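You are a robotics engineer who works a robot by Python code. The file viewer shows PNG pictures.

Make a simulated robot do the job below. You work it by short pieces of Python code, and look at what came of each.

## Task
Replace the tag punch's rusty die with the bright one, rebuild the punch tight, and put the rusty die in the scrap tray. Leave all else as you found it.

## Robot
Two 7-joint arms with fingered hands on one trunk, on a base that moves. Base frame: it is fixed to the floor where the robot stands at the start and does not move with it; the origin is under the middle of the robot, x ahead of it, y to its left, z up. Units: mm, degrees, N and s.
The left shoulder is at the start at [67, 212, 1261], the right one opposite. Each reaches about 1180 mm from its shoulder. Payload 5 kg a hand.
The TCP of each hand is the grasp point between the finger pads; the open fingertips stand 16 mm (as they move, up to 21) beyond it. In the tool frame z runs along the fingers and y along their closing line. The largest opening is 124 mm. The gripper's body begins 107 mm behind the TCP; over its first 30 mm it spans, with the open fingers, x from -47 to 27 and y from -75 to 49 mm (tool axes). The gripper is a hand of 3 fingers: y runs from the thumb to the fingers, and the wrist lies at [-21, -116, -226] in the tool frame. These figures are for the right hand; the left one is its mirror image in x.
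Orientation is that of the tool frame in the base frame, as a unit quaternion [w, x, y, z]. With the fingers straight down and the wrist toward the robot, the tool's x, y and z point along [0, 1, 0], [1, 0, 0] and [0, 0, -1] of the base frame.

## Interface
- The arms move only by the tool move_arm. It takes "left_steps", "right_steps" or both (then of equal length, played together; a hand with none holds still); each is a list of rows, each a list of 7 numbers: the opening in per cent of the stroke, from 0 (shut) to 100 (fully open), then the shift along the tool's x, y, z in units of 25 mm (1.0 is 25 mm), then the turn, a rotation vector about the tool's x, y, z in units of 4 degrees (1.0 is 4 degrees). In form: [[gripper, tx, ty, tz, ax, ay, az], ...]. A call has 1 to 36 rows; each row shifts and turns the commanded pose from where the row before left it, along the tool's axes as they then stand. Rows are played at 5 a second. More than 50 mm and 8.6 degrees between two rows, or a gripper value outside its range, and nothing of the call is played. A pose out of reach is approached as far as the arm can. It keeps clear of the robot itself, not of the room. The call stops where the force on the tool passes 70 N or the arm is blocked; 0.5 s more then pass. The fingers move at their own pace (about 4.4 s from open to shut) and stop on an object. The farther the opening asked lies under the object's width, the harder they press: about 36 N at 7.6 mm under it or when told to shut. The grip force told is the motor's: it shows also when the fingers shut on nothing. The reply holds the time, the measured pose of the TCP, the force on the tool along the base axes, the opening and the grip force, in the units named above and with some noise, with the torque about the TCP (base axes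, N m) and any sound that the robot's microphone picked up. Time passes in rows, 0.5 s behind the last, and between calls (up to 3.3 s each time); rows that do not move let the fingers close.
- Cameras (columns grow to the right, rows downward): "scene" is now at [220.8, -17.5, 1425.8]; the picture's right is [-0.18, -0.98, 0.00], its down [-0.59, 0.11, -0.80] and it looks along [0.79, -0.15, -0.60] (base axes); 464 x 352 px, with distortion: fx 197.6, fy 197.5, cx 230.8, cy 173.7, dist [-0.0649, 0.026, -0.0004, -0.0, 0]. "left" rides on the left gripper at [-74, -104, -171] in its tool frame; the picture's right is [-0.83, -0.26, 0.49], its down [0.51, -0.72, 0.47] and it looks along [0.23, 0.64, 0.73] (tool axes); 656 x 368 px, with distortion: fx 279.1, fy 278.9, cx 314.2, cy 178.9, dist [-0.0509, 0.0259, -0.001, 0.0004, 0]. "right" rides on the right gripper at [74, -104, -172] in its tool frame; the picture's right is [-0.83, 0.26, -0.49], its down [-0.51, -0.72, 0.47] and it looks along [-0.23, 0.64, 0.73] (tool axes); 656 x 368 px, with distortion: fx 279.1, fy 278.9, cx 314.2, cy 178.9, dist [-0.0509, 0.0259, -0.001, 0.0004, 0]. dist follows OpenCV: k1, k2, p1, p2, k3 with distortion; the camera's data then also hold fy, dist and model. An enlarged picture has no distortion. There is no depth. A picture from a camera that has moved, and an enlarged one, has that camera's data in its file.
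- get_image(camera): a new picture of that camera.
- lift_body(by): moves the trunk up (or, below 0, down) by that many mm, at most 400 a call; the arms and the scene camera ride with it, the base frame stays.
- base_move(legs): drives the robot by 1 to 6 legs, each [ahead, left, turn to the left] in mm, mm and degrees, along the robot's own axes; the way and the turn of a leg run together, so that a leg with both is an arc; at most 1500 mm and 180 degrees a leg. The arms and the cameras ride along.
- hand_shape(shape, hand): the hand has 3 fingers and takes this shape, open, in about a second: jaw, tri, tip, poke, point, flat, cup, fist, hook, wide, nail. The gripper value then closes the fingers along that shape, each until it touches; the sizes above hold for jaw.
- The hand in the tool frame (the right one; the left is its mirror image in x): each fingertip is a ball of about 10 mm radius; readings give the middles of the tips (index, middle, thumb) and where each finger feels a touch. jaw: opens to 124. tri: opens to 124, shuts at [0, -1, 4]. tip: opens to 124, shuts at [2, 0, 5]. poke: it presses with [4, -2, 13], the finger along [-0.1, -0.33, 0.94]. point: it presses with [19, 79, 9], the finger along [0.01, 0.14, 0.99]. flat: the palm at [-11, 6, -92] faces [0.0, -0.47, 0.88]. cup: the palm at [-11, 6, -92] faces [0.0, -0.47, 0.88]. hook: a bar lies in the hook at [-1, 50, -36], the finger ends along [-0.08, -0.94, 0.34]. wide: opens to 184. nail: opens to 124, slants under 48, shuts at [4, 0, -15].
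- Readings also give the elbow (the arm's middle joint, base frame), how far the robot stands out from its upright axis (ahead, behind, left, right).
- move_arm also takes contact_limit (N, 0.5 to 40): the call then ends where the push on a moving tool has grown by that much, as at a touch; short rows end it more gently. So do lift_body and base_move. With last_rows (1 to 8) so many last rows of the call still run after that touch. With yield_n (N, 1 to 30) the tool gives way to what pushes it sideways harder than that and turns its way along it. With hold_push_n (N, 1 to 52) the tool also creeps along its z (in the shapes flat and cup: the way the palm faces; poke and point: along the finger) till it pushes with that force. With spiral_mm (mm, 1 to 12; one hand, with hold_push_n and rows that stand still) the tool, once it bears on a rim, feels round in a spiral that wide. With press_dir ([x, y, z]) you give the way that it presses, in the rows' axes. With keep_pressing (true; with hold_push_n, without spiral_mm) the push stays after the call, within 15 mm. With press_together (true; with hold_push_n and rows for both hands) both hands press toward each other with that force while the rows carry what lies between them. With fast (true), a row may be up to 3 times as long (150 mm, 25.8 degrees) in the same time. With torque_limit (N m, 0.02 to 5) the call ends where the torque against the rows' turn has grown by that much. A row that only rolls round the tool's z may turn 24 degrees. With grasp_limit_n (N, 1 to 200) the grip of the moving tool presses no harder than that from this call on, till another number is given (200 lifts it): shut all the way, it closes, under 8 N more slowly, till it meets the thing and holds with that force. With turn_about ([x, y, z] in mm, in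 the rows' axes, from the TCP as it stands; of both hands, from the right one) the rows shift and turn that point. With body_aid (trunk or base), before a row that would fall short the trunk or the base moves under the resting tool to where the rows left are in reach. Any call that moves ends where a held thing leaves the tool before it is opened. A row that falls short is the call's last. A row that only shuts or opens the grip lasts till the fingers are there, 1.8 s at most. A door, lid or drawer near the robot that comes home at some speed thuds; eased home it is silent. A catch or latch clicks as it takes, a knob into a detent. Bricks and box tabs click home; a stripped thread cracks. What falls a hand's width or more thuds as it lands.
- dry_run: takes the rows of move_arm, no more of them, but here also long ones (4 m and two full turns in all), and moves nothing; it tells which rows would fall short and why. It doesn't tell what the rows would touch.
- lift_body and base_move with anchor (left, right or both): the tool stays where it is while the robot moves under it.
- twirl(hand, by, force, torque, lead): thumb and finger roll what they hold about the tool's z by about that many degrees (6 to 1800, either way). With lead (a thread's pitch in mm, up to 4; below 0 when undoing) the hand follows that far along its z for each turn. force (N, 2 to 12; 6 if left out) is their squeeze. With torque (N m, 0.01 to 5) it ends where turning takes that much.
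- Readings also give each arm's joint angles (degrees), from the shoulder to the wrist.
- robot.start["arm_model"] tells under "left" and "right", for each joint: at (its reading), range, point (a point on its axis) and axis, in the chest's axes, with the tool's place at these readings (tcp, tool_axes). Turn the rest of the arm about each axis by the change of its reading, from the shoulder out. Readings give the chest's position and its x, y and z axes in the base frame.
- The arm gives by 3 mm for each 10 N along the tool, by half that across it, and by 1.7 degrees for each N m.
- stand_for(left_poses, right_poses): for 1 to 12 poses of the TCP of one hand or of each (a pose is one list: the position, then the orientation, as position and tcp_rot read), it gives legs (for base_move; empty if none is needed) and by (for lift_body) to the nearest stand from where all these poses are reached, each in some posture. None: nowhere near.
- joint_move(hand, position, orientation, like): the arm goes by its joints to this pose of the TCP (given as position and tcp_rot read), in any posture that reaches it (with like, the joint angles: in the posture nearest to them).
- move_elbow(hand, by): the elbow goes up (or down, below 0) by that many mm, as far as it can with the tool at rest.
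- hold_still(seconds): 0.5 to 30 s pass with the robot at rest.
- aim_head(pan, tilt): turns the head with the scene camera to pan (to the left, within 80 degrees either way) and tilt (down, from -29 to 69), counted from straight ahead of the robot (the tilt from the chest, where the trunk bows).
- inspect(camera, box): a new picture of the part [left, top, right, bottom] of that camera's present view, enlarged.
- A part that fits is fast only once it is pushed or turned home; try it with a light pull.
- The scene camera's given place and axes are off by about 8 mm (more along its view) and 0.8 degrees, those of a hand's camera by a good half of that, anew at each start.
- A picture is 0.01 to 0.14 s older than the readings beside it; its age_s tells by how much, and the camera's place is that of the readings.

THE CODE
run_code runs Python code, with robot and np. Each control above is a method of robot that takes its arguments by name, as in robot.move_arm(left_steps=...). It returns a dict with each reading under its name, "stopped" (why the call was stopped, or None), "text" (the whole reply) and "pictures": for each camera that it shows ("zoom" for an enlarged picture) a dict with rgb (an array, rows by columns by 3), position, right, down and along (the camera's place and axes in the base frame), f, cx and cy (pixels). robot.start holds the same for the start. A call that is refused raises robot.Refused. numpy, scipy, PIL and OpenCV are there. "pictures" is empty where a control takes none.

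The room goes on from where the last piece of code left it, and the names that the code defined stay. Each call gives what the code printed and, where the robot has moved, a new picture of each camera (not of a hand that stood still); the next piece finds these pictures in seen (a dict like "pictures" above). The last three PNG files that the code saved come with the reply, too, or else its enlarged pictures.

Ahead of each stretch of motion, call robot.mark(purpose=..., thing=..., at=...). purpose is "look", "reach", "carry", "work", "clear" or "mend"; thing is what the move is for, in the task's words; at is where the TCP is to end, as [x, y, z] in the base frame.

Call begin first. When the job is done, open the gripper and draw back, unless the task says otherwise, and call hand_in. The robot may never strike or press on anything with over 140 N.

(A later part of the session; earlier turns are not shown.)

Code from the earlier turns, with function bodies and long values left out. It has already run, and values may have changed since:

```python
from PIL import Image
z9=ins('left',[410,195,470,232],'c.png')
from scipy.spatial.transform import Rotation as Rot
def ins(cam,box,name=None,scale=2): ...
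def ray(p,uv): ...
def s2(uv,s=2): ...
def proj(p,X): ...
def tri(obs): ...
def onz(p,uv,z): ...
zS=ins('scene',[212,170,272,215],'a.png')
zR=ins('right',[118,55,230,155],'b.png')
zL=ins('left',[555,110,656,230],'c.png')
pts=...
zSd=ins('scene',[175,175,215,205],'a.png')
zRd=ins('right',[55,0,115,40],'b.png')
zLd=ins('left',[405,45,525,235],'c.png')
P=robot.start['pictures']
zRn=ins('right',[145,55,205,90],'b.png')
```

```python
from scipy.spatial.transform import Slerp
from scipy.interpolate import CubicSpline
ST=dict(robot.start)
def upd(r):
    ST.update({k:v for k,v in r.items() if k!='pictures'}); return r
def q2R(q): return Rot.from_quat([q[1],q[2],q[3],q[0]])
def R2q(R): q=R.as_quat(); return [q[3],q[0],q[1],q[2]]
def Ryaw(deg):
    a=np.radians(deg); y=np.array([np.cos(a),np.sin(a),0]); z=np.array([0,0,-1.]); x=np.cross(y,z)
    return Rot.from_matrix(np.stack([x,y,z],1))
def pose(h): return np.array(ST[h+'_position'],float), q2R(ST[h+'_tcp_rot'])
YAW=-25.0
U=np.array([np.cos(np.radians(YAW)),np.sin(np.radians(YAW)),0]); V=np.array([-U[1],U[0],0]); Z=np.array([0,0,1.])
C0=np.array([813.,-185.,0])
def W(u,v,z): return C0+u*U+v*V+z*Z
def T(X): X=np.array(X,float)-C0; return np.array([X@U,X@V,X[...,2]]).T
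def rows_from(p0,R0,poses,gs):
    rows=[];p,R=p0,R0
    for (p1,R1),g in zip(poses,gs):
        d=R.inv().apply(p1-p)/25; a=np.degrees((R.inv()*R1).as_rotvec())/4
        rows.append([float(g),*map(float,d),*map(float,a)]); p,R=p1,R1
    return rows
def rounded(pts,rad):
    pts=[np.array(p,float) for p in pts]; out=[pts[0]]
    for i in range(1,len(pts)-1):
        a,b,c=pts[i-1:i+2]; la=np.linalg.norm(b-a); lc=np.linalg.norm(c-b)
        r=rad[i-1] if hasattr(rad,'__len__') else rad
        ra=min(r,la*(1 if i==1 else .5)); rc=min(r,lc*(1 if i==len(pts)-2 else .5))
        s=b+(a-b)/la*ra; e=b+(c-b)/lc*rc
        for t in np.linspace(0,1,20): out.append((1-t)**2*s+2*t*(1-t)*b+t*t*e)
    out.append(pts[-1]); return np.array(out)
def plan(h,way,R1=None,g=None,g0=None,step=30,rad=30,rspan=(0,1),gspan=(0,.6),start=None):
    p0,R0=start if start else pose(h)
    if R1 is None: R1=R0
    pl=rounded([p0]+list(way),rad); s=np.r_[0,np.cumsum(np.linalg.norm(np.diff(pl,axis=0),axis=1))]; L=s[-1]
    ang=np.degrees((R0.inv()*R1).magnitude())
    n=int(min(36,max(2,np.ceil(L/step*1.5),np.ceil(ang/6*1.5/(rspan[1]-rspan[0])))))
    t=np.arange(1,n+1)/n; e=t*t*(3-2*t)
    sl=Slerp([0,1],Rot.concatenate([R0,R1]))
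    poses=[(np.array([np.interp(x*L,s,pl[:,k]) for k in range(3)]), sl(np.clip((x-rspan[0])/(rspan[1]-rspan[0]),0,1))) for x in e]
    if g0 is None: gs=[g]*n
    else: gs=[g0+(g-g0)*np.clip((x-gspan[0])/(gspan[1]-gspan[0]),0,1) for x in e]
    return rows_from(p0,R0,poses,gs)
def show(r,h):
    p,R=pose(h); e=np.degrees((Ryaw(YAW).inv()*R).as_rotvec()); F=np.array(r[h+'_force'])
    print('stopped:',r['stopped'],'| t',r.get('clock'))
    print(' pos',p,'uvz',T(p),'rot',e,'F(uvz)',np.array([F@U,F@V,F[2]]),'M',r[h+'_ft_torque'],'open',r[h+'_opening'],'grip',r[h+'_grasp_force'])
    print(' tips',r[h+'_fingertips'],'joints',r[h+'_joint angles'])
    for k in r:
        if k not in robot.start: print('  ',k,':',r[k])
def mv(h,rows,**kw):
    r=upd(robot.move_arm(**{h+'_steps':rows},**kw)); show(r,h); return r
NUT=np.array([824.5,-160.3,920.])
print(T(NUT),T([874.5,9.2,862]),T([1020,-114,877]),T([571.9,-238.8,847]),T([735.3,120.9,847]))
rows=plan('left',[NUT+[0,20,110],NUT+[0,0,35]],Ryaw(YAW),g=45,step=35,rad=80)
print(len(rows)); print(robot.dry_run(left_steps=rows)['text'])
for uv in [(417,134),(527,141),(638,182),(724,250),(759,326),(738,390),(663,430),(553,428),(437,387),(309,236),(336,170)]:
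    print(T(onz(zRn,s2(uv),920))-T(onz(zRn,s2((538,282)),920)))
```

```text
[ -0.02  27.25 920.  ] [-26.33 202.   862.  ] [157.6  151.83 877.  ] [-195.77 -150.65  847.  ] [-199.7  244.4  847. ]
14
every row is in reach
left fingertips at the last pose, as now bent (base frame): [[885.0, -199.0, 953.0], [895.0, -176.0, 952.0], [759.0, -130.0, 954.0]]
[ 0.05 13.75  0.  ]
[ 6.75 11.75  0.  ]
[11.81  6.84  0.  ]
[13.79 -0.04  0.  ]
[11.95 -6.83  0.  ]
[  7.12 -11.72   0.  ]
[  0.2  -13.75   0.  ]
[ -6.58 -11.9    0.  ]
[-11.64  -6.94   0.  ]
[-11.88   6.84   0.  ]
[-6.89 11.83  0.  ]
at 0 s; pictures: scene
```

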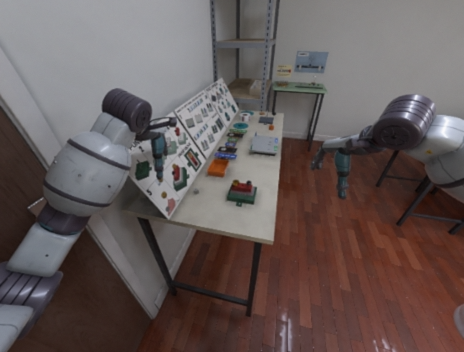

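```python
tgt=NUT+2*V+[0,0,35]
robot.mark(purpose='reach',thing='thumb nut of the tag punch',at=list(tgt))
r=upd(robot.hand_shape(shape='tip',hand='left')); show(r,'left')
rows=plan('left',[tgt+[0,20,80],tgt],Ryaw(YAW),g=38,step=30,rad=80)
r=mv('left',rows)
print(r['text'])
```

```text
stopped: None | t 0.9
 pos [ 819.5  113.6 1055.1] uvz [-120.3   273.37 1055.1 ] rot [  0.1    0.06 -25.  ] F(uvz) [-0.76  0.2   0.1 ] M [0.01, 0.01, -0.02] open 119.1 grip 0.0
 tips [[-0.3, 67.1, 4.0], [13.2, -3.8, -51.3], [0.3, -72.1, 1.5]] joints [78.2, 22.2, -32.9, 101.0, 27.6, -101.6, 35.3]
stopped: None | t 4.6
 pos [ 827.  -158.8  955.2] uvz [  1.62  29.66 955.2 ] rot [ 0.22 -0.13 -0.09] F(uvz) [-0.12  0.5  -1.2 ] M [0.03, 0.0, 0.02] open 48.2 grip 0.0
 tips [[-1.9, 33.1, 5.4], [13.0, -4.1, -57.5], [0.0, -35.3, 3.9]] joints [82.6, 6.6, -51.9, 83.5, 31.6, -82.0, 29.1]
   left joints allow a turn about the tool's z of : [110.0, -70.0]
clock: 4.6
left_position: [827.0, -158.8, 955.2]
left_tcp_rot: [-0.001, 0.843, 0.538, -0.002]
left_force: [0.1, 0.5, -1.2]
left_ft_torque: [0.03, 0.0, 0.02]
left_opening: 48.2
left_grasp_force: 0.0
left_shape: tip
left_fingertips: [[-1.9, 33.1, 5.4], [13.0, -4.1, -57.5], [0.0, -35.3, 3.9]]
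left_joint angles: [82.6, 6.6, -51.9, 83.5, 31.6, -82.0, 29.1]
left_elbow: [479.6, 238.2, 1022.5]
right_position: [615.4, -395.6, 1061.5]
right_tcp_rot: [0.001, 0.707, 0.707, 0.0]
right_force: [0.5, 0.5, 0.5]
right_ft_torque: [0.0, -0.03, -0.01]
right_opening: 123.8
right_grasp_force: 0.0
right_shape: jaw
right_fingertips: [[9.0, 70.6, 4.4], [-15.8, 72.3, 4.4], [-0.3, -71.5, 1.9]]
right_joint angles: [53.0, 74.9, -17.0, 126.3, -118.1, 78.8, -139.8]
right_elbow: [158.3, -668.7, 1157.3]
left joints allow a turn about the tool's z of: [110.0, -70.0]
trunk travel left (down, up): [-454.0, 109.0]
robot x, y, heading: [0.1, 0.3, 0.0]
stands out: [886.0, 260.0, 327.0, 763.0]
chest position: [48.1, 0.5, 1270.0]
chest axes: [[0.905, 0.0, -0.4253], [0.0, 1.0, 0.0], [0.4253, 0.0, 0.905]]
head pan, tilt: [-10.6, 36.6]
at 5 s; pictures: scene, left
```

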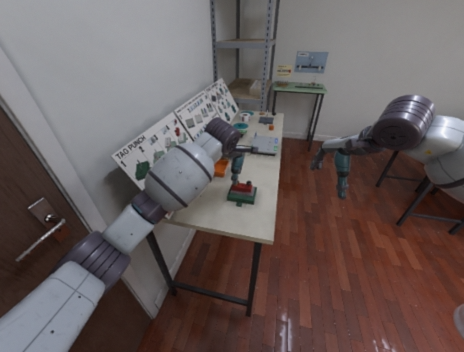

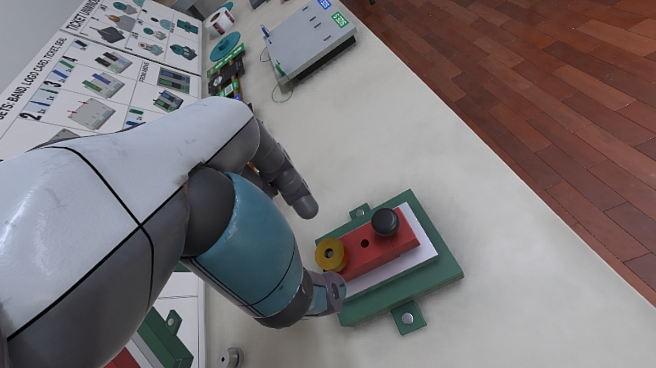

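```python
zL2=ins('left',[290,180,480,345],'a.png'); stL2=pose('left')
zR2=ins('right',[120,10,230,120],'b.png')
c=ins('scene',[105,125,175,185],'c.png')
```

```text
at 5 s; pictures: a.png, b.png, c.png
```

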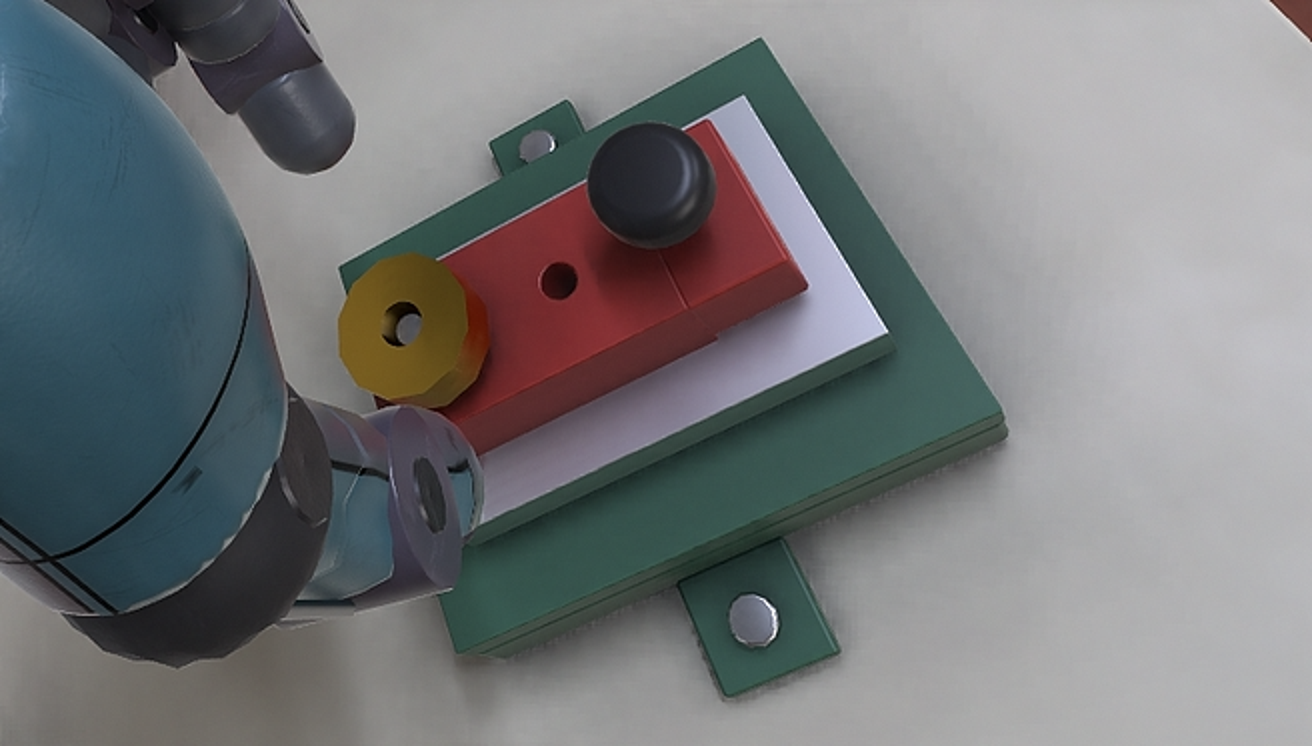

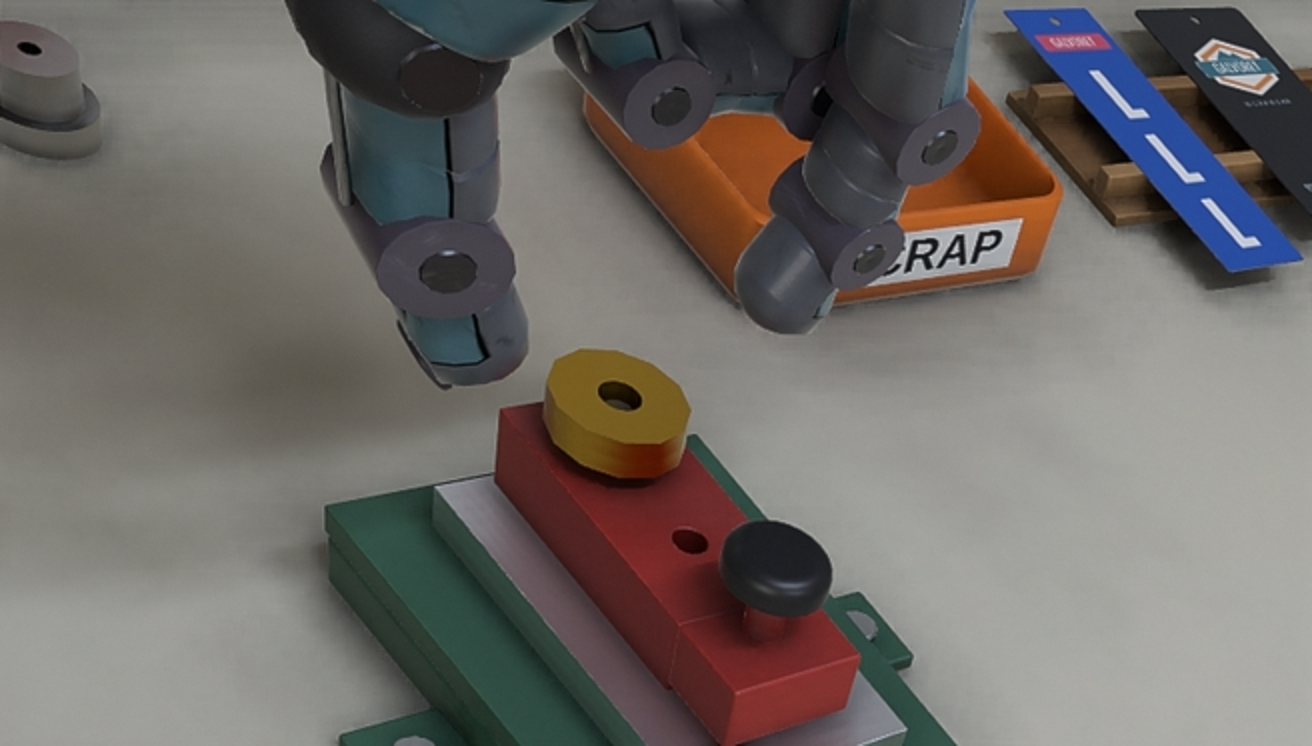

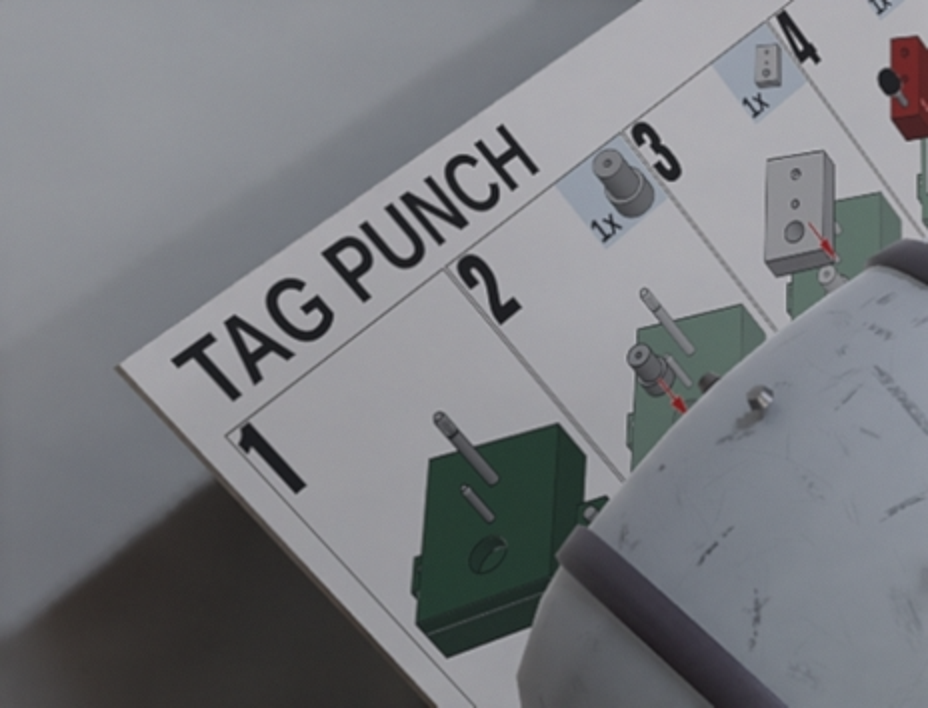

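```python
from scipy.optimize import least_squares
M0=dict(cu=0,cv=0,yaw=0,zt=846,zb=869,zp=881,zh=903,zn=919,bw=44,bl=56,pw=27.5,p1=46,p2=-46,hw=15,h1=42,h2=-40,vn=27,vd=0,vk=-25,du=-26,dv=202,dz=863,ubolt=55,zbolt=851)
def model(m):
    a=np.radians(m['yaw']); u=U*np.cos(a)+V*np.sin(a); v=V*np.cos(a)-U*np.sin(a); c=W(m['cu'],m['cv'],0)
    f=lambda a,b,z:c+a*u+b*v+z*Z
    D={'nut':f(0,m['vn'],m['zn']),'dow':f(0,m['vd'],m['zh']),'die':W(m['du'],m['dv'],m['dz']),'bolt':f(-m['ubolt'],0,m['zbolt']),'bolt2':f(m['ubolt'],0,m['zbolt'])}
    for s,su in (('n',-1),('f',1)):
        D['b_'+s+'l']=f(su*m['bw'],m['bl'],m['zb']);D['b_'+s+'r']=f(su*m['bw'],-m['bl'],m['zb'])
        D['bb_'+s+'l']=f(su*(m['bw']-.5),m['bl']-.5,m['zt']);D['bb_'+s+'r']=f(su*(m['bw']-.5),-m['bl']+.5,m['zt'])
        D['p_'+s+'l']=f(su*m['pw'],m['p1'],m['zp']);D['p_'+s+'r']=f(su*m['pw'],m['p2'],m['zp'])
        D['h_'+s+'l']=f(su*m['hw'],m['h1'],m['zh']);D['h_'+s+'r']=f(su*m['hw'],m['h2'],m['zh'])
    return D
def corr(p,c):
    A=np.stack([p['right'],p['down'],p['along']],1)
    A2=A@Rot.from_rotvec(np.radians(c[3:])).as_matrix()
    q=dict(p); q['position']=np.array(p['position'])+A@c[:3]; q['right'],q['down'],q['along']=A2.T; return q
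OBS=[]
camof={id(zS):'scene',id(zR):'right',id(zL):'left'}
for k,o in pts.items():
    if k=='knob': continue
    for p,uv in o: OBS.append((camof[id(p)],p,k,s2(uv),1.))
OBS+=[('left',zL,'p_fl',s2((870,202)),1),('left',zL,'h_fl',s2((946,184)),1),('right',zRd,'die',s2((610,318)),2),('left',z9,'die',(315,152),2),('scene',zSd,'die',s2((479,335)),2)]
for k,uv in dict(nut=(402,324),dow=(558,281),b_fl=(340,268),b_fr=(760,38),b_nr=(1002,410),b_nl=(457,652),p_fr=(744,96),p_nr=(888,331),h_fr=(708,119),h_nr=(788,258),bolt=(753,620),bolt2=(537,146)).items():
    OBS.append(('left',zL2,k,s2(uv),1))
def tipw(h,i):
    p,R=pose(h); return p+R.apply(ST[h+'_fingertips'][i])
OBS+=[('left',zL2,tipw('left',0),s2((308,126)),3),('right',zR2,tipw('left',0),s2((785,286)),3),('right',zR2,tipw('left',2),s2((475,335)),5)]
CAL={k:np.zeros(6) for k in ('left','right','scene')}
def ba(verbose=True):
    global M,CAL
    ks=list(M0); 
    def un(x): return dict(zip(ks,x[:len(ks)])),dict(zip(('left','right','scene'),x[len(ks):].reshape(3,6)))
    def res(x):
        m,c=un(x);D=model(m);r=[]
        for cam,p,k,uv,s in OBS:
            X=D[k] if isinstance(k,str) else k
            r+=list((proj(corr(p,c[cam]),X)[0]-uv)/s)
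        for cam,s in(('left',1),('right',1),('scene',2)): r+=list(c[cam]/(np.array([3,3,4,.35,.35,.35])*s))
        return np.array(r)
    s=least_squares(res,np.r_[[M0[k] for k in ks],np.zeros(18)],loss='soft_l1',f_scale=2)
    M,CAL=un(s.x); sd=np.sqrt(np.diag(np.linalg.pinv(s.jac.T@s.jac)))
    if verbose:
        print({k:(round(float(v),1),round(float(e),1)) for (k,v),e in zip(M.items(),sd)});print(CAL); r=s.fun[:-18].reshape(-1,2); print('rms',np.sqrt((r**2).mean()))
        print([(o[0],o[2] if isinstance(o[2],str) else 'tip',np.round(x,1).tolist()) for o,x in zip(OBS,r) if np.abs(x).max()>1.5 or not isinstance(o[2],str)])
ba(); print(T(model(M)['nut']))
```

```text
{'cu': (2.0, 1.7), 'cv': (3.7, 1.4), 'yaw': (0.1, 0.2), 'zt': (851.4, 2.5), 'zb': (873.9, 2.5), 'zp': (886.0, 2.4), 'zh': (907.9, 2.3), 'zn': (923.2, 2.3), 'bw': (44.5, 0.2), 'bl': (57.0, 0.3), 'pw': (27.8, 0.2), 'p1': (46.1, 0.3), 'p2': (-47.4, 0.3), 'hw': (15.6, 0.2), 'h1': (43.8, 0.3), 'h2': (-39.2, 0.3), 'vn': (28.3, 0.3), 'vd': (0.5, 0.3), 'vk': (-146.1, 0.0), 'du': (-26.1, 1.5), 'dv': (204.6, 1.9), 'dz': (870.0, 2.5), 'ubolt': (58.0, 0.4), 'zbolt': (861.2, 2.6)}
{'left': array([-2.61, -1.76,  2.81, -0.05, -0.02, -0.04]), 'right': array([ 1.72, -1.51, -3.13,  0.39, -0.01,  0.31]), 'scene': array([  2.04,   3.28, -12.16,   0.21,   0.18,   0.62])}
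rms 1.0000518185778213
[('scene', 'bolt', [4.9, -1.7]), ('left', 'bolt', [5.0, -0.1]), ('left', 'bolt2', [1.2, -5.5]), ('left', 'tip', [-0.5, -0.9]), ('right', 'tip', [0.1, 0.9]), ('right', 'tip', [-0.9, -1.4])]
[  1.96  31.95 923.23]
at 5 s; pictures: none, as the robot has not moved
```

```python
from PIL import ImageDraw
OBS=[o for o in OBS if not(isinstance(o[2],str) and o[2].startswith('bolt'))]
for k in('vk',): M0.pop(k)
ba(); print(T(model(M)['nut']))
def overlay(p,cam,name,balls=(),circles=(),points=(),lines=(),scale=2):
    q=corr(p,CAL[cam]); im=Image.fromarray(p['rgb']); im=im.resize((im.width*scale,im.height*scale),Image.BICUBIC); d=ImageDraw.Draw(im)
    S=lambda X:[tuple(x) for x in (proj(q,X)+.5)*scale-.5]
    t=np.linspace(0,2*np.pi,49)[:,None]
    for c,r in balls:
        n=c-q['position'];n/=np.linalg.norm(n);a=np.cross(n,[0,0,1]);a/=np.linalg.norm(a);b=np.cross(n,a)
        d.line(S(c+r*(np.cos(t)*a+np.sin(t)*b)),fill=(0,255,0))
    for c,r in circles: d.line(S(c+r*(np.cos(t)*U+np.sin(t)*V)),fill=(0,255,255))
    for X in points:
        x,y=S(X)[0]; d.line([(x-6,y),(x+6,y)],fill=(255,255,0)); d.line([(x,y-6),(x,y+6)],fill=(255,255,0))
    for L in lines: d.line(S(np.array(L)),fill=(255,0,255))
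    im.save(name)
bl=[(tipw('left',0),10),(tipw('left',2),10)]
zL3=ins('left',[275,180,345,225]); overlay(zL3,'left','a.png',balls=bl)
zR3=ins('right',[135,35,205,75]); overlay(zR3,'right','b.png',balls=bl)
zS3=ins('scene',[215,160,260,195]); overlay(zS3,'scene','c.png',balls=bl)
```

```text
code11:42: RuntimeWarning: invalid value encountered in sqrt
  M,CAL=un(s.x); sd=np.sqrt(np.diag(np.linalg.pinv(s.jac.T@s.jac)))
{'cu': (2.0, 1.7), 'cv': (3.5, 1.4), 'yaw': (0.1, 0.2), 'zt': (851.1, 2.6), 'zb': (873.7, 2.5), 'zp': (885.8, 2.4), 'zh': (907.7, 2.4), 'zn': (923.1, 2.3), 'bw': (44.6, 0.2), 'bl': (57.1, 0.3), 'pw': (27.8, 0.2), 'p1': (46.2, 0.3), 'p2': (-47.3, 0.3), 'hw': (15.6, 0.2), 'h1': (44.0, 0.3), 'h2': (-39.0, 0.3), 'vn': (28.5, 0.3), 'vd': (0.8, 0.3), 'du': (-26.3, 1.5), 'dv': (204.5, 1.9), 'dz': (869.7, 2.6), 'ubolt': (132.7, nan), 'zbolt': (780.2, 0.0)}
{'left': array([-2.72, -2.13,  2.93, -0.15,  0.01, -0.04]), 'right': array([ 1.96, -1.81, -3.92,  0.32,  0.01,  0.26]), 'scene': array([  0.23,   3.82, -13.41,   0.23,   0.3 ,   0.59])}
rms 0.4414101314744952
[('left', 'tip', [-0.5, -0.9]), ('right', 'tip', [0.1, 0.9]), ('right', 'tip', [-0.8, -1.4])]
[  1.9   31.93 923.12]
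at 5 s; pictures: a.png, b.png, c.png
```

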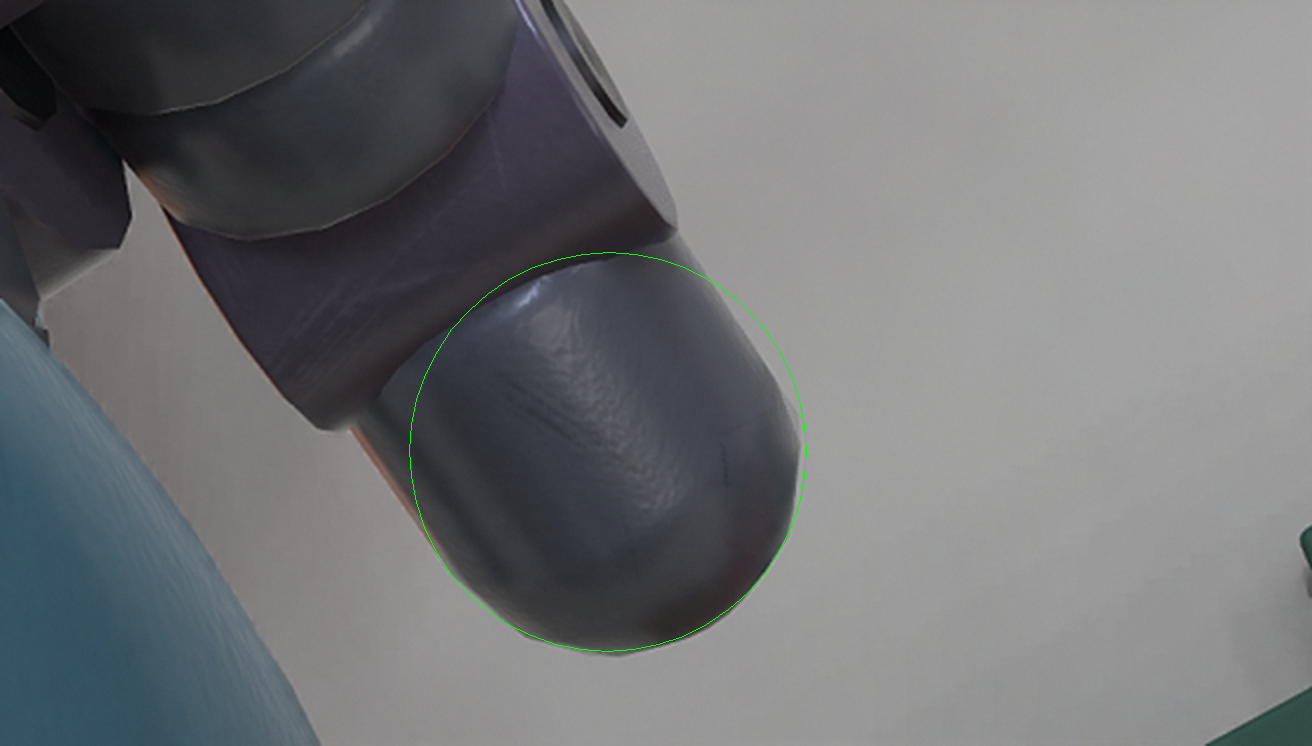

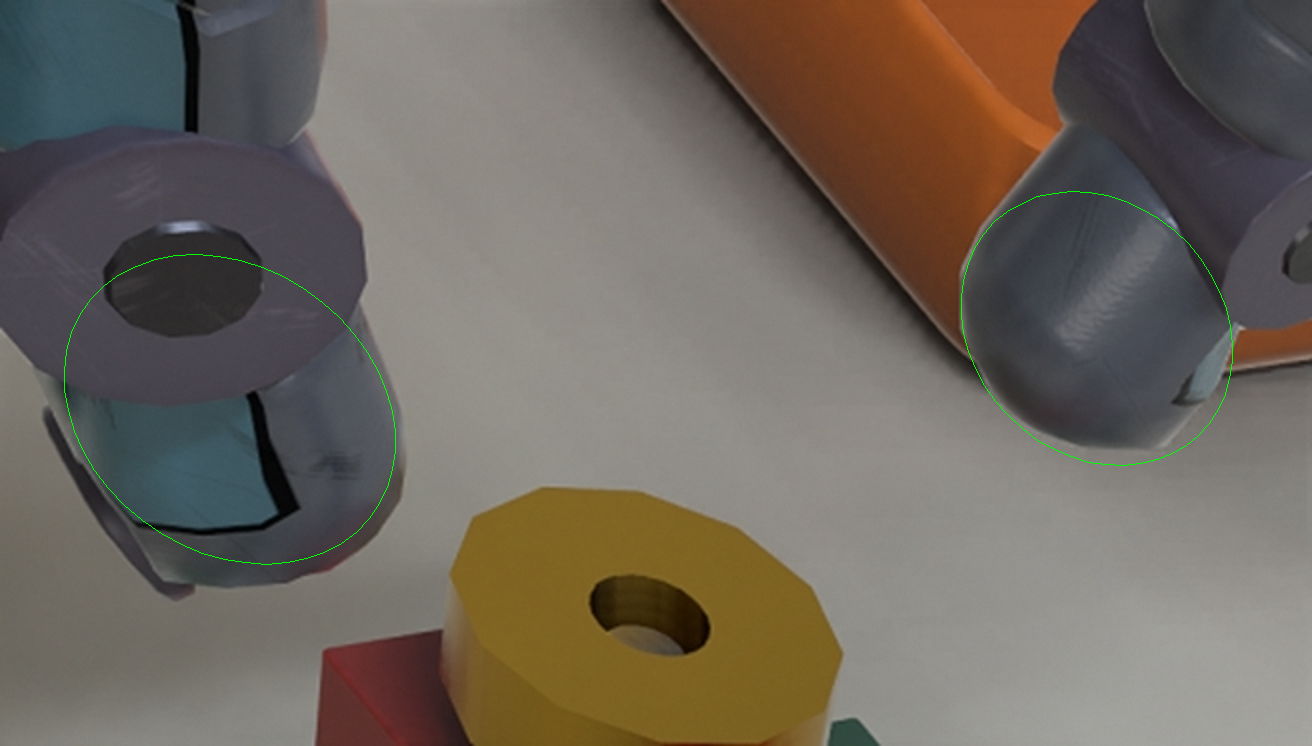

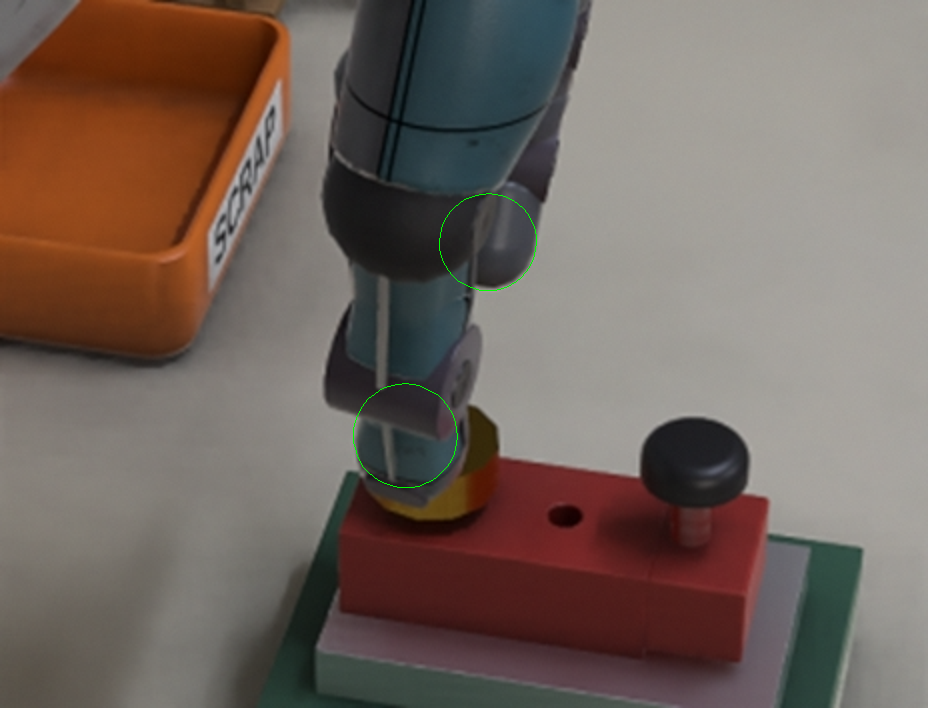

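```python
for k in('ubolt','zbolt'): M0.pop(k)
_model=model
def model(m): return _model({**m,'ubolt':58,'zbolt':860})
tgt=W(2.5,32.8,923.0)
robot.mark(purpose='reach',thing='thumb nut of the tag punch',at=list(tgt))
rows=plan('left',[tgt],Ryaw(YAW),g=32,g0=38,step=10)
r=mv('left',rows,contact_limit=8)
if not r['stopped']:
    r=mv('left',[[0,0,0,0,0,0,0]]*3,grasp_limit_n=8)
a=ins('left',[270,170,400,290],'a.png'); b=ins('right',[135,45,205,95],'b.png')
```

```text
stopped: None | t 6.4
 pos [ 828.6 -155.4  924.4] uvz [  1.63  33.42 924.4 ] rot [-0.32  0.07 -0.09] F(uvz) [ 0.18 -0.14  0.1 ] M [-0.02, -0.01, -0.02] open 38.9 grip 0.0
 tips [[-0.8, 30.0, 5.4], [13.0, -4.1, -57.5], [-0.2, -31.1, 3.6]] joints [81.0, 7.5, -53.4, 82.9, 30.7, -78.8, 29.5]
   left joints allow a turn about the tool's z of : [110.0, -90.0]
stopped: None | t 8.6
 pos [ 828.5 -155.7  924.5] uvz [  1.67  33.11 924.5 ] rot [-0.32  0.07 -0.09] F(uvz) [ 0.36 -0.05 -0.2 ] M [0.01, -0.03, -0.01] open 24.5 grip 6.9
 tips [[-1.9, 22.9, 4.4], [13.3, -4.3, -69.0], [-0.5, -21.2, 3.3]] joints [81.0, 7.5, -53.4, 83.0, 30.7, -78.8, 29.5]
   left_mean force : [0.44, -0.33, -0.07]
   left_touch : [[1.8, 16.1, 4.8], None, [0.9, -12.5, 3.3]]
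   right_mean force : [-0.14, -0.22, 0.11]
   left joints allow a turn about the tool's z of : [110.0, -90.0]
at 9 s; pictures: scene, left, a.png, b.png
```

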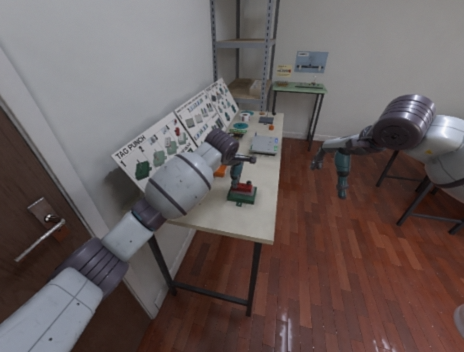

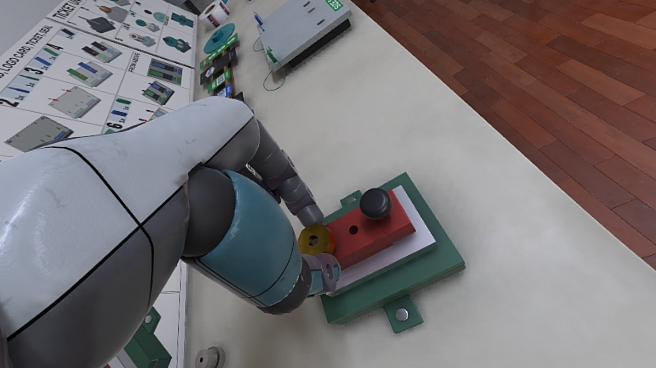

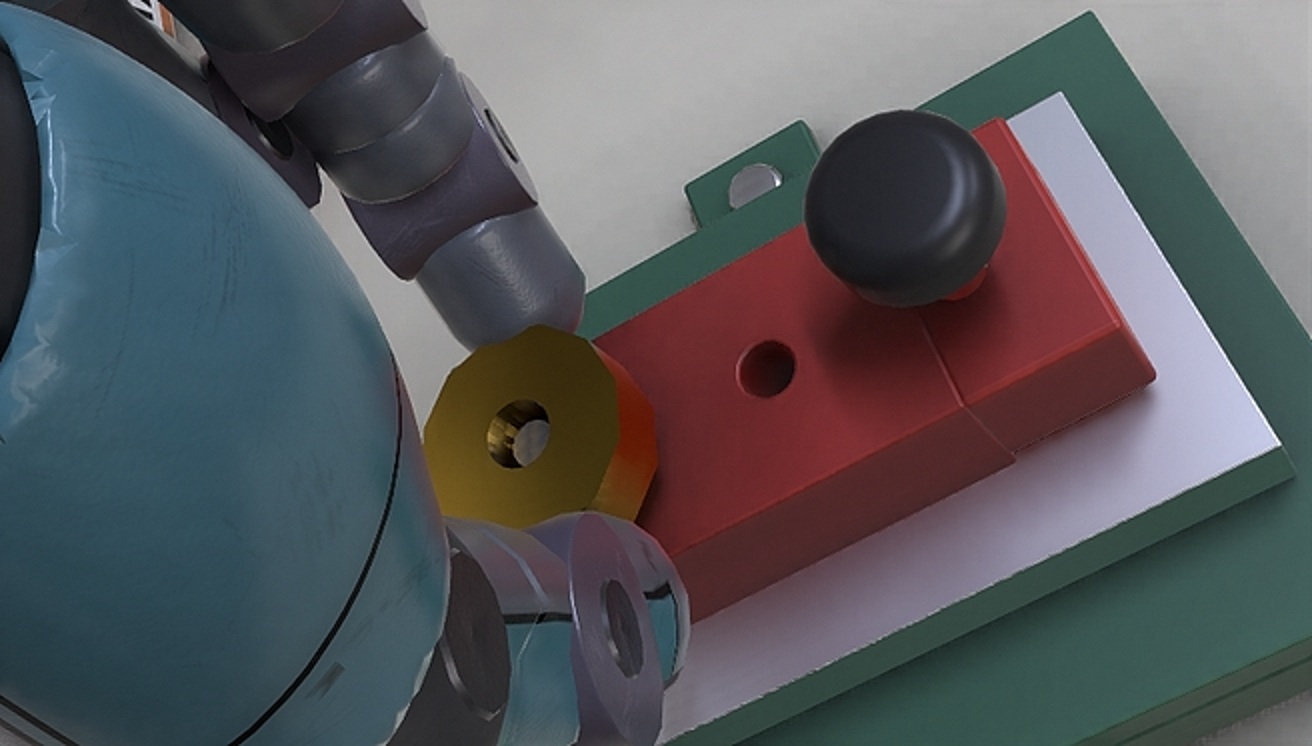

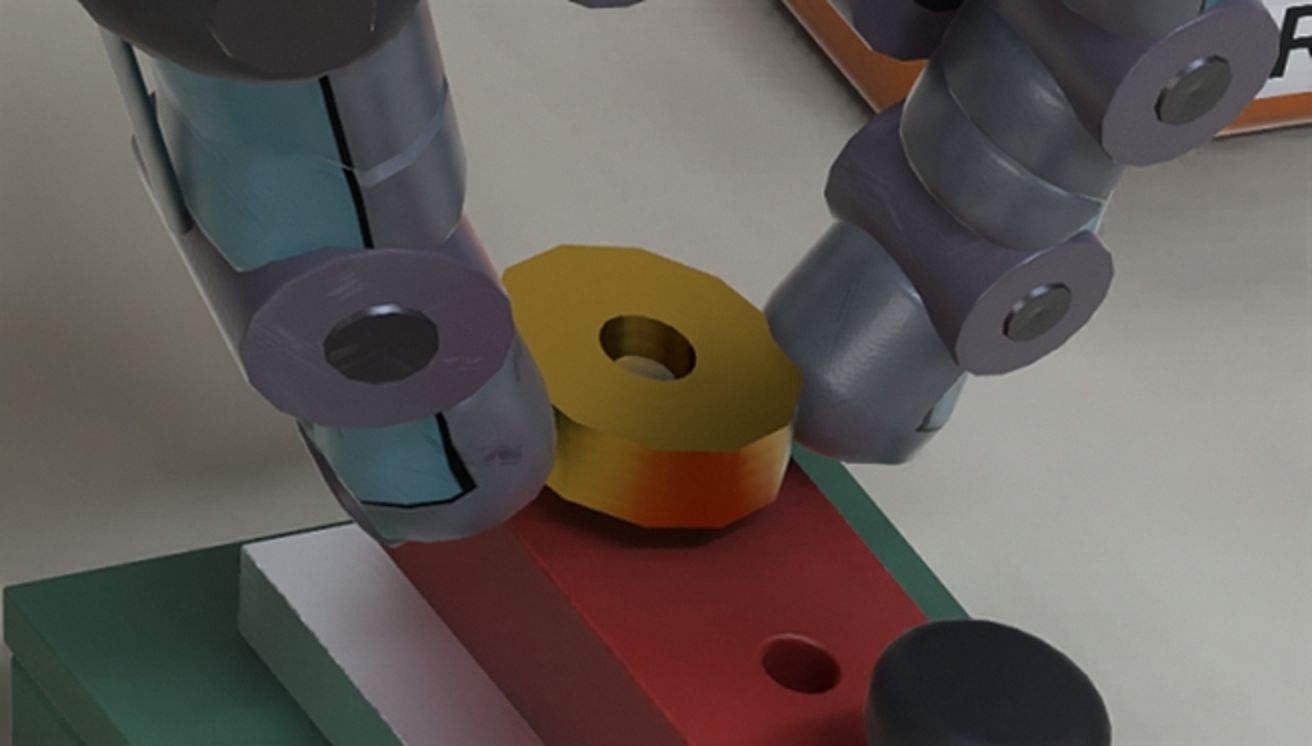

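```python
zL4=a; zR4=b; stL4=pose('left')
robot.mark(purpose='work',thing='thumb nut of the tag punch',at=list(pose('left')[0]+[0,0,1]))
r=upd(robot.twirl(hand='left',by=-360,force=9,lead=-0.5)); show(r,'left'); print(r['text'][:400])
a=ins('left',[270,170,400,290],'a.png'); b=ins('right',[135,45,205,95],'b.png')
```

```text
stopped: None | t 60.3
 pos [ 831.1 -156.   926.3] uvz [  4.15  33.93 926.3 ] rot [ -0.42   0.44 -61.  ] F(uvz) [ 0.28 -1.08  0.1 ] M [0.01, 0.02, -0.01] open 117.8 grip 0.1
 tips [[-1.0, 68.0, 3.6], [13.0, -3.6, -57.3], [-0.4, -71.1, 2.9]] joints [79.6, -8.0, -48.5, 71.8, -3.0, -108.3, 75.7]
   left_mean force : [-0.14, -0.25, -0.37]
   right_mean force : [0.15, 0.09, -0.08]
   fingers rolled : -360.0
   strokes : 4
clock: 60.3
left_position: [831.1, -156.0, 926.3]
left_tcp_rot: [0.001, 0.454, 0.891, 0.005]
left_force: [-0.2, -1.1, 0.1]
left_mean force: [-0.14, -0.25, -0.37]
left_ft_torque: [0.01, 0.02, -0.01]
left_opening: 117.8
left_grasp_force: 0.1
left_shape: tip
left_fingertips: [[-1.0, 68.0, 3.6], [13.0, -3.6, -57.3], [-0.4, -71.1, 2.9]]
left_joint angles: [79.6, -8.0, -48.5, 71.8, -3.0, -108.3, 75.7]
l
at 60 s; pictures: scene, left, a.png, b.png
```

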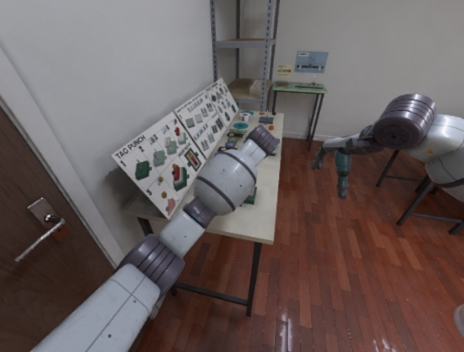

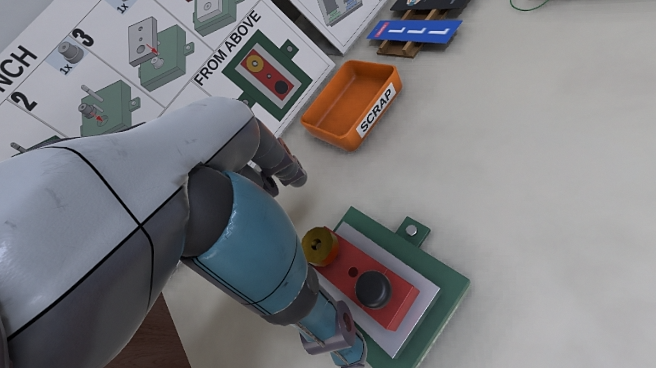

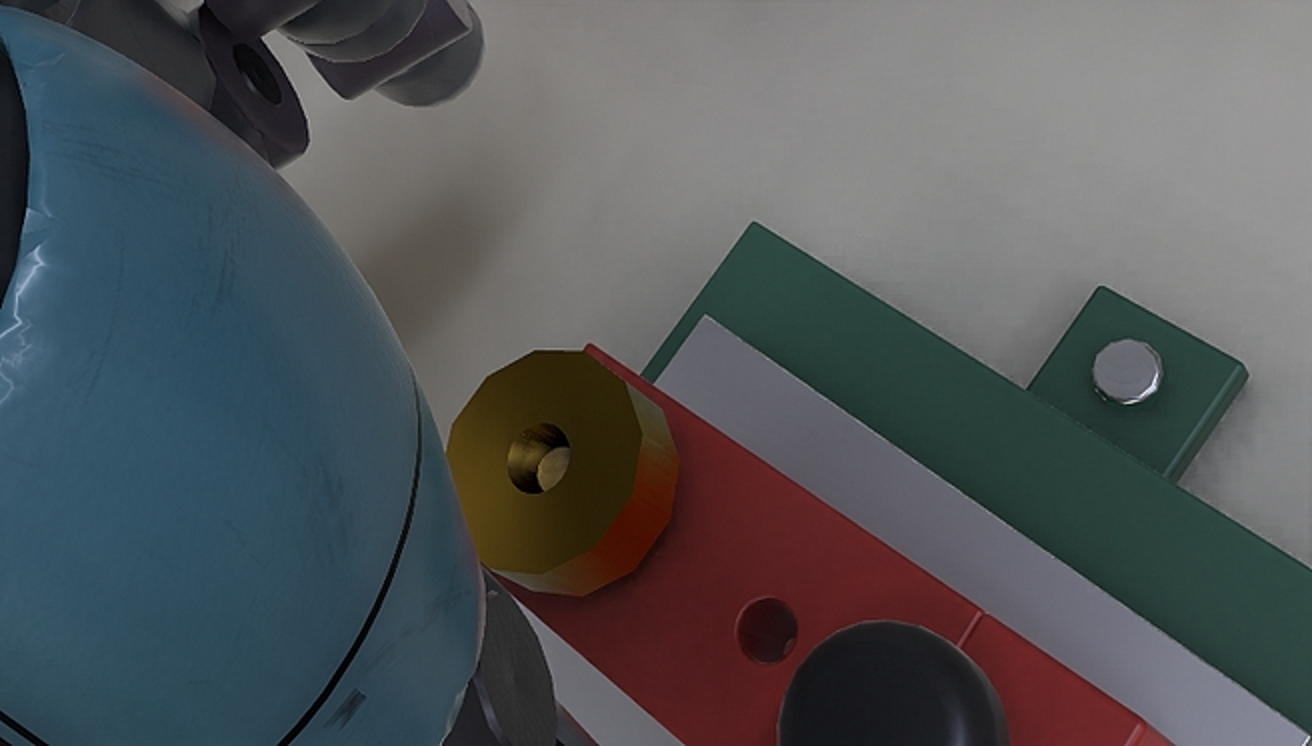

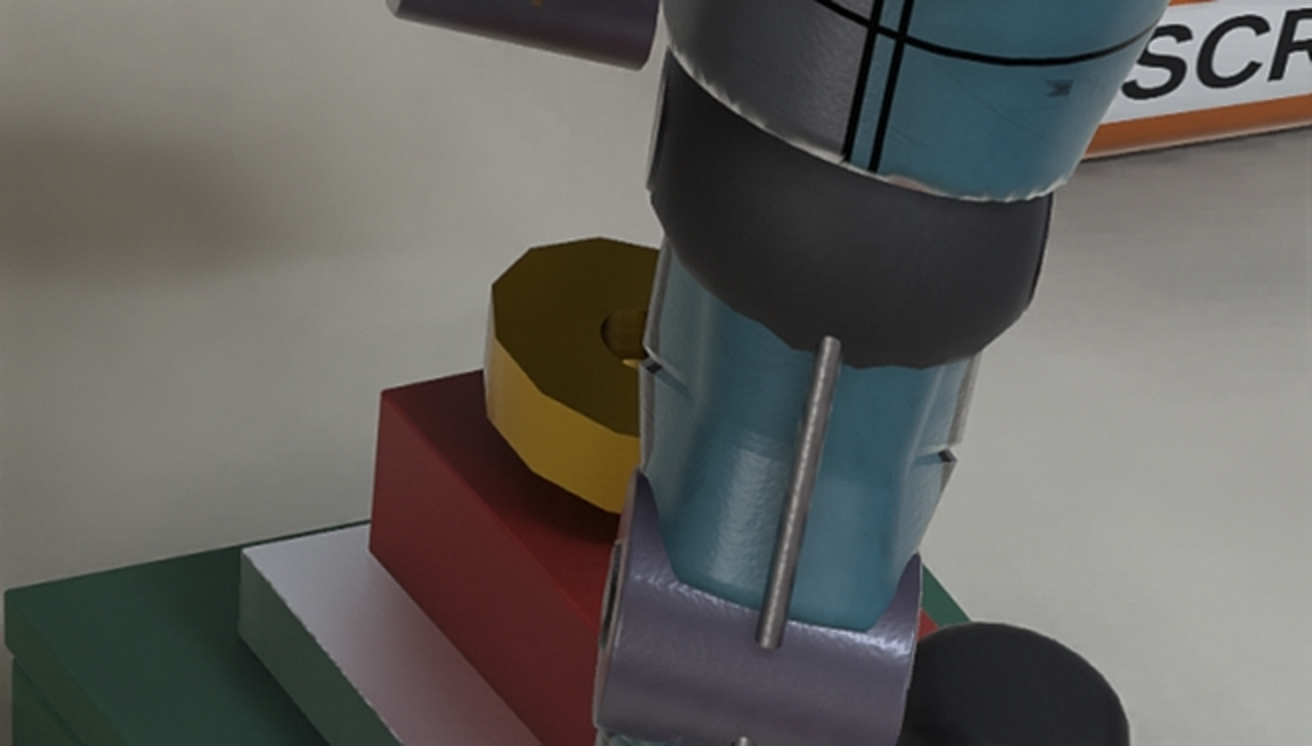

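```python
print(r['text'][400:])
zL5=a; zR5=b
zL6=ins('left',[290,195,480,368],'a.png')
for k,uv in dict(nut=(518,434),dow=(766,369),b_fr=(1089,11),p_fr=(1060,92),p_nr=(1280,445),h_fr=(1001,117),h_nr=(1119,322)).items():
    OBS.append(('left',zL4,k,s2(uv),1.3))
for k,uv in dict(dow=(767,630),b_fl=(754,221),p_fl=(706,315),h_fl=(590,343),h_fr=(1139,720)).items():
    OBS.append(('left',zL5,k,s2(uv),1.3))
ba(); N=model(M)['nut']; print(T(N))
for z in (0,1,2): print(T(onz(corr(zL5,CAL['left']),s2((538,458)),N[2]+z)))
```

```text
eft_elbow: [460.5, 117.7, 1003.6]
right_position: [615.7, -396.0, 1063.7]
right_tcp_rot: [0.001, 0.707, 0.707, 0.0]
right_force: [-0.7, 0.3, 0.8]
right_mean force: [0.15, 0.09, -0.08]
right_ft_torque: [0.01, -0.04, 0.0]
right_opening: 123.8
right_grasp_force: 0.0
right_shape: jaw
right_fingertips: [[9.0, 70.6, 4.4], [-15.8, 72.3, 4.4], [-0.3, -71.5, 1.9]]
right_joint angles: [53.3, 74.9, -16.8, 126.3, -117.9, 79.0, -139.9]
right_elbow: [160.4, -669.2, 1156.9]
trunk travel left (down, up): [-454.0, 110.0]
robot x, y, heading: [0.1, 0.3, 0.0]
stands out: [902.0, 260.0, 286.0, 763.0]
chest position: [48.7, -1.1, 1270.4]
chest axes: [[0.904, 0.0, -0.4275], [0.0, 1.0, 0.0], [0.4275, 0.0, 0.904]]
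head pan, tilt: [-10.6, 36.6]
fingers rolled: -360.0
strokes: 4
{'cu': (3.1, 0.2), 'cv': (3.9, 0.3), 'yaw': (0.2, 0.1), 'zt': (850.2, 1.2), 'zb': (872.8, 1.2), 'zp': (884.9, 1.2), 'zh': (906.8, 1.1), 'zn': (922.2, 1.1), 'bw': (44.6, 0.1), 'bl': (57.0, 0.2), 'pw': (27.8, 0.1), 'p1': (46.2, 0.2), 'p2': (-47.2, 0.2), 'hw': (15.6, 0.1), 'h1': (44.1, 0.2), 'h2': (-38.9, 0.2), 'vn': (28.5, 0.2), 'vd': (0.6, 0.2), 'du': (-25.3, 0.5), 'dv': (205.1, 0.4), 'dz': (868.6, 1.4)}
{'left': array([-4.04, -1.89,  5.03, -0.11,  0.24, -0.13]), 'right': array([ 1.97, -2.23, -2.26,  0.37,  0.02,  0.19]), 'scene': array([  0.9 ,   3.8 , -11.64,   0.23,   0.24,   0.52])}
rms 0.8601987463325791
[('left', 'tip', [-0.2, -0.8]), ('right', 'tip', [-0.3, 0.7]), ('right', 'tip', [-1.3, -1.5]), ('left', 'h_fl', [2.8, -2.9]), ('left', 'h_fr', [-1.3, 6.8])]
[  3.    32.35 922.19]
[  2.43  33.33 922.19]
[  2.51  32.64 923.19]
[  2.6   31.95 924.19]
at 60 s; pictures: a.png
```

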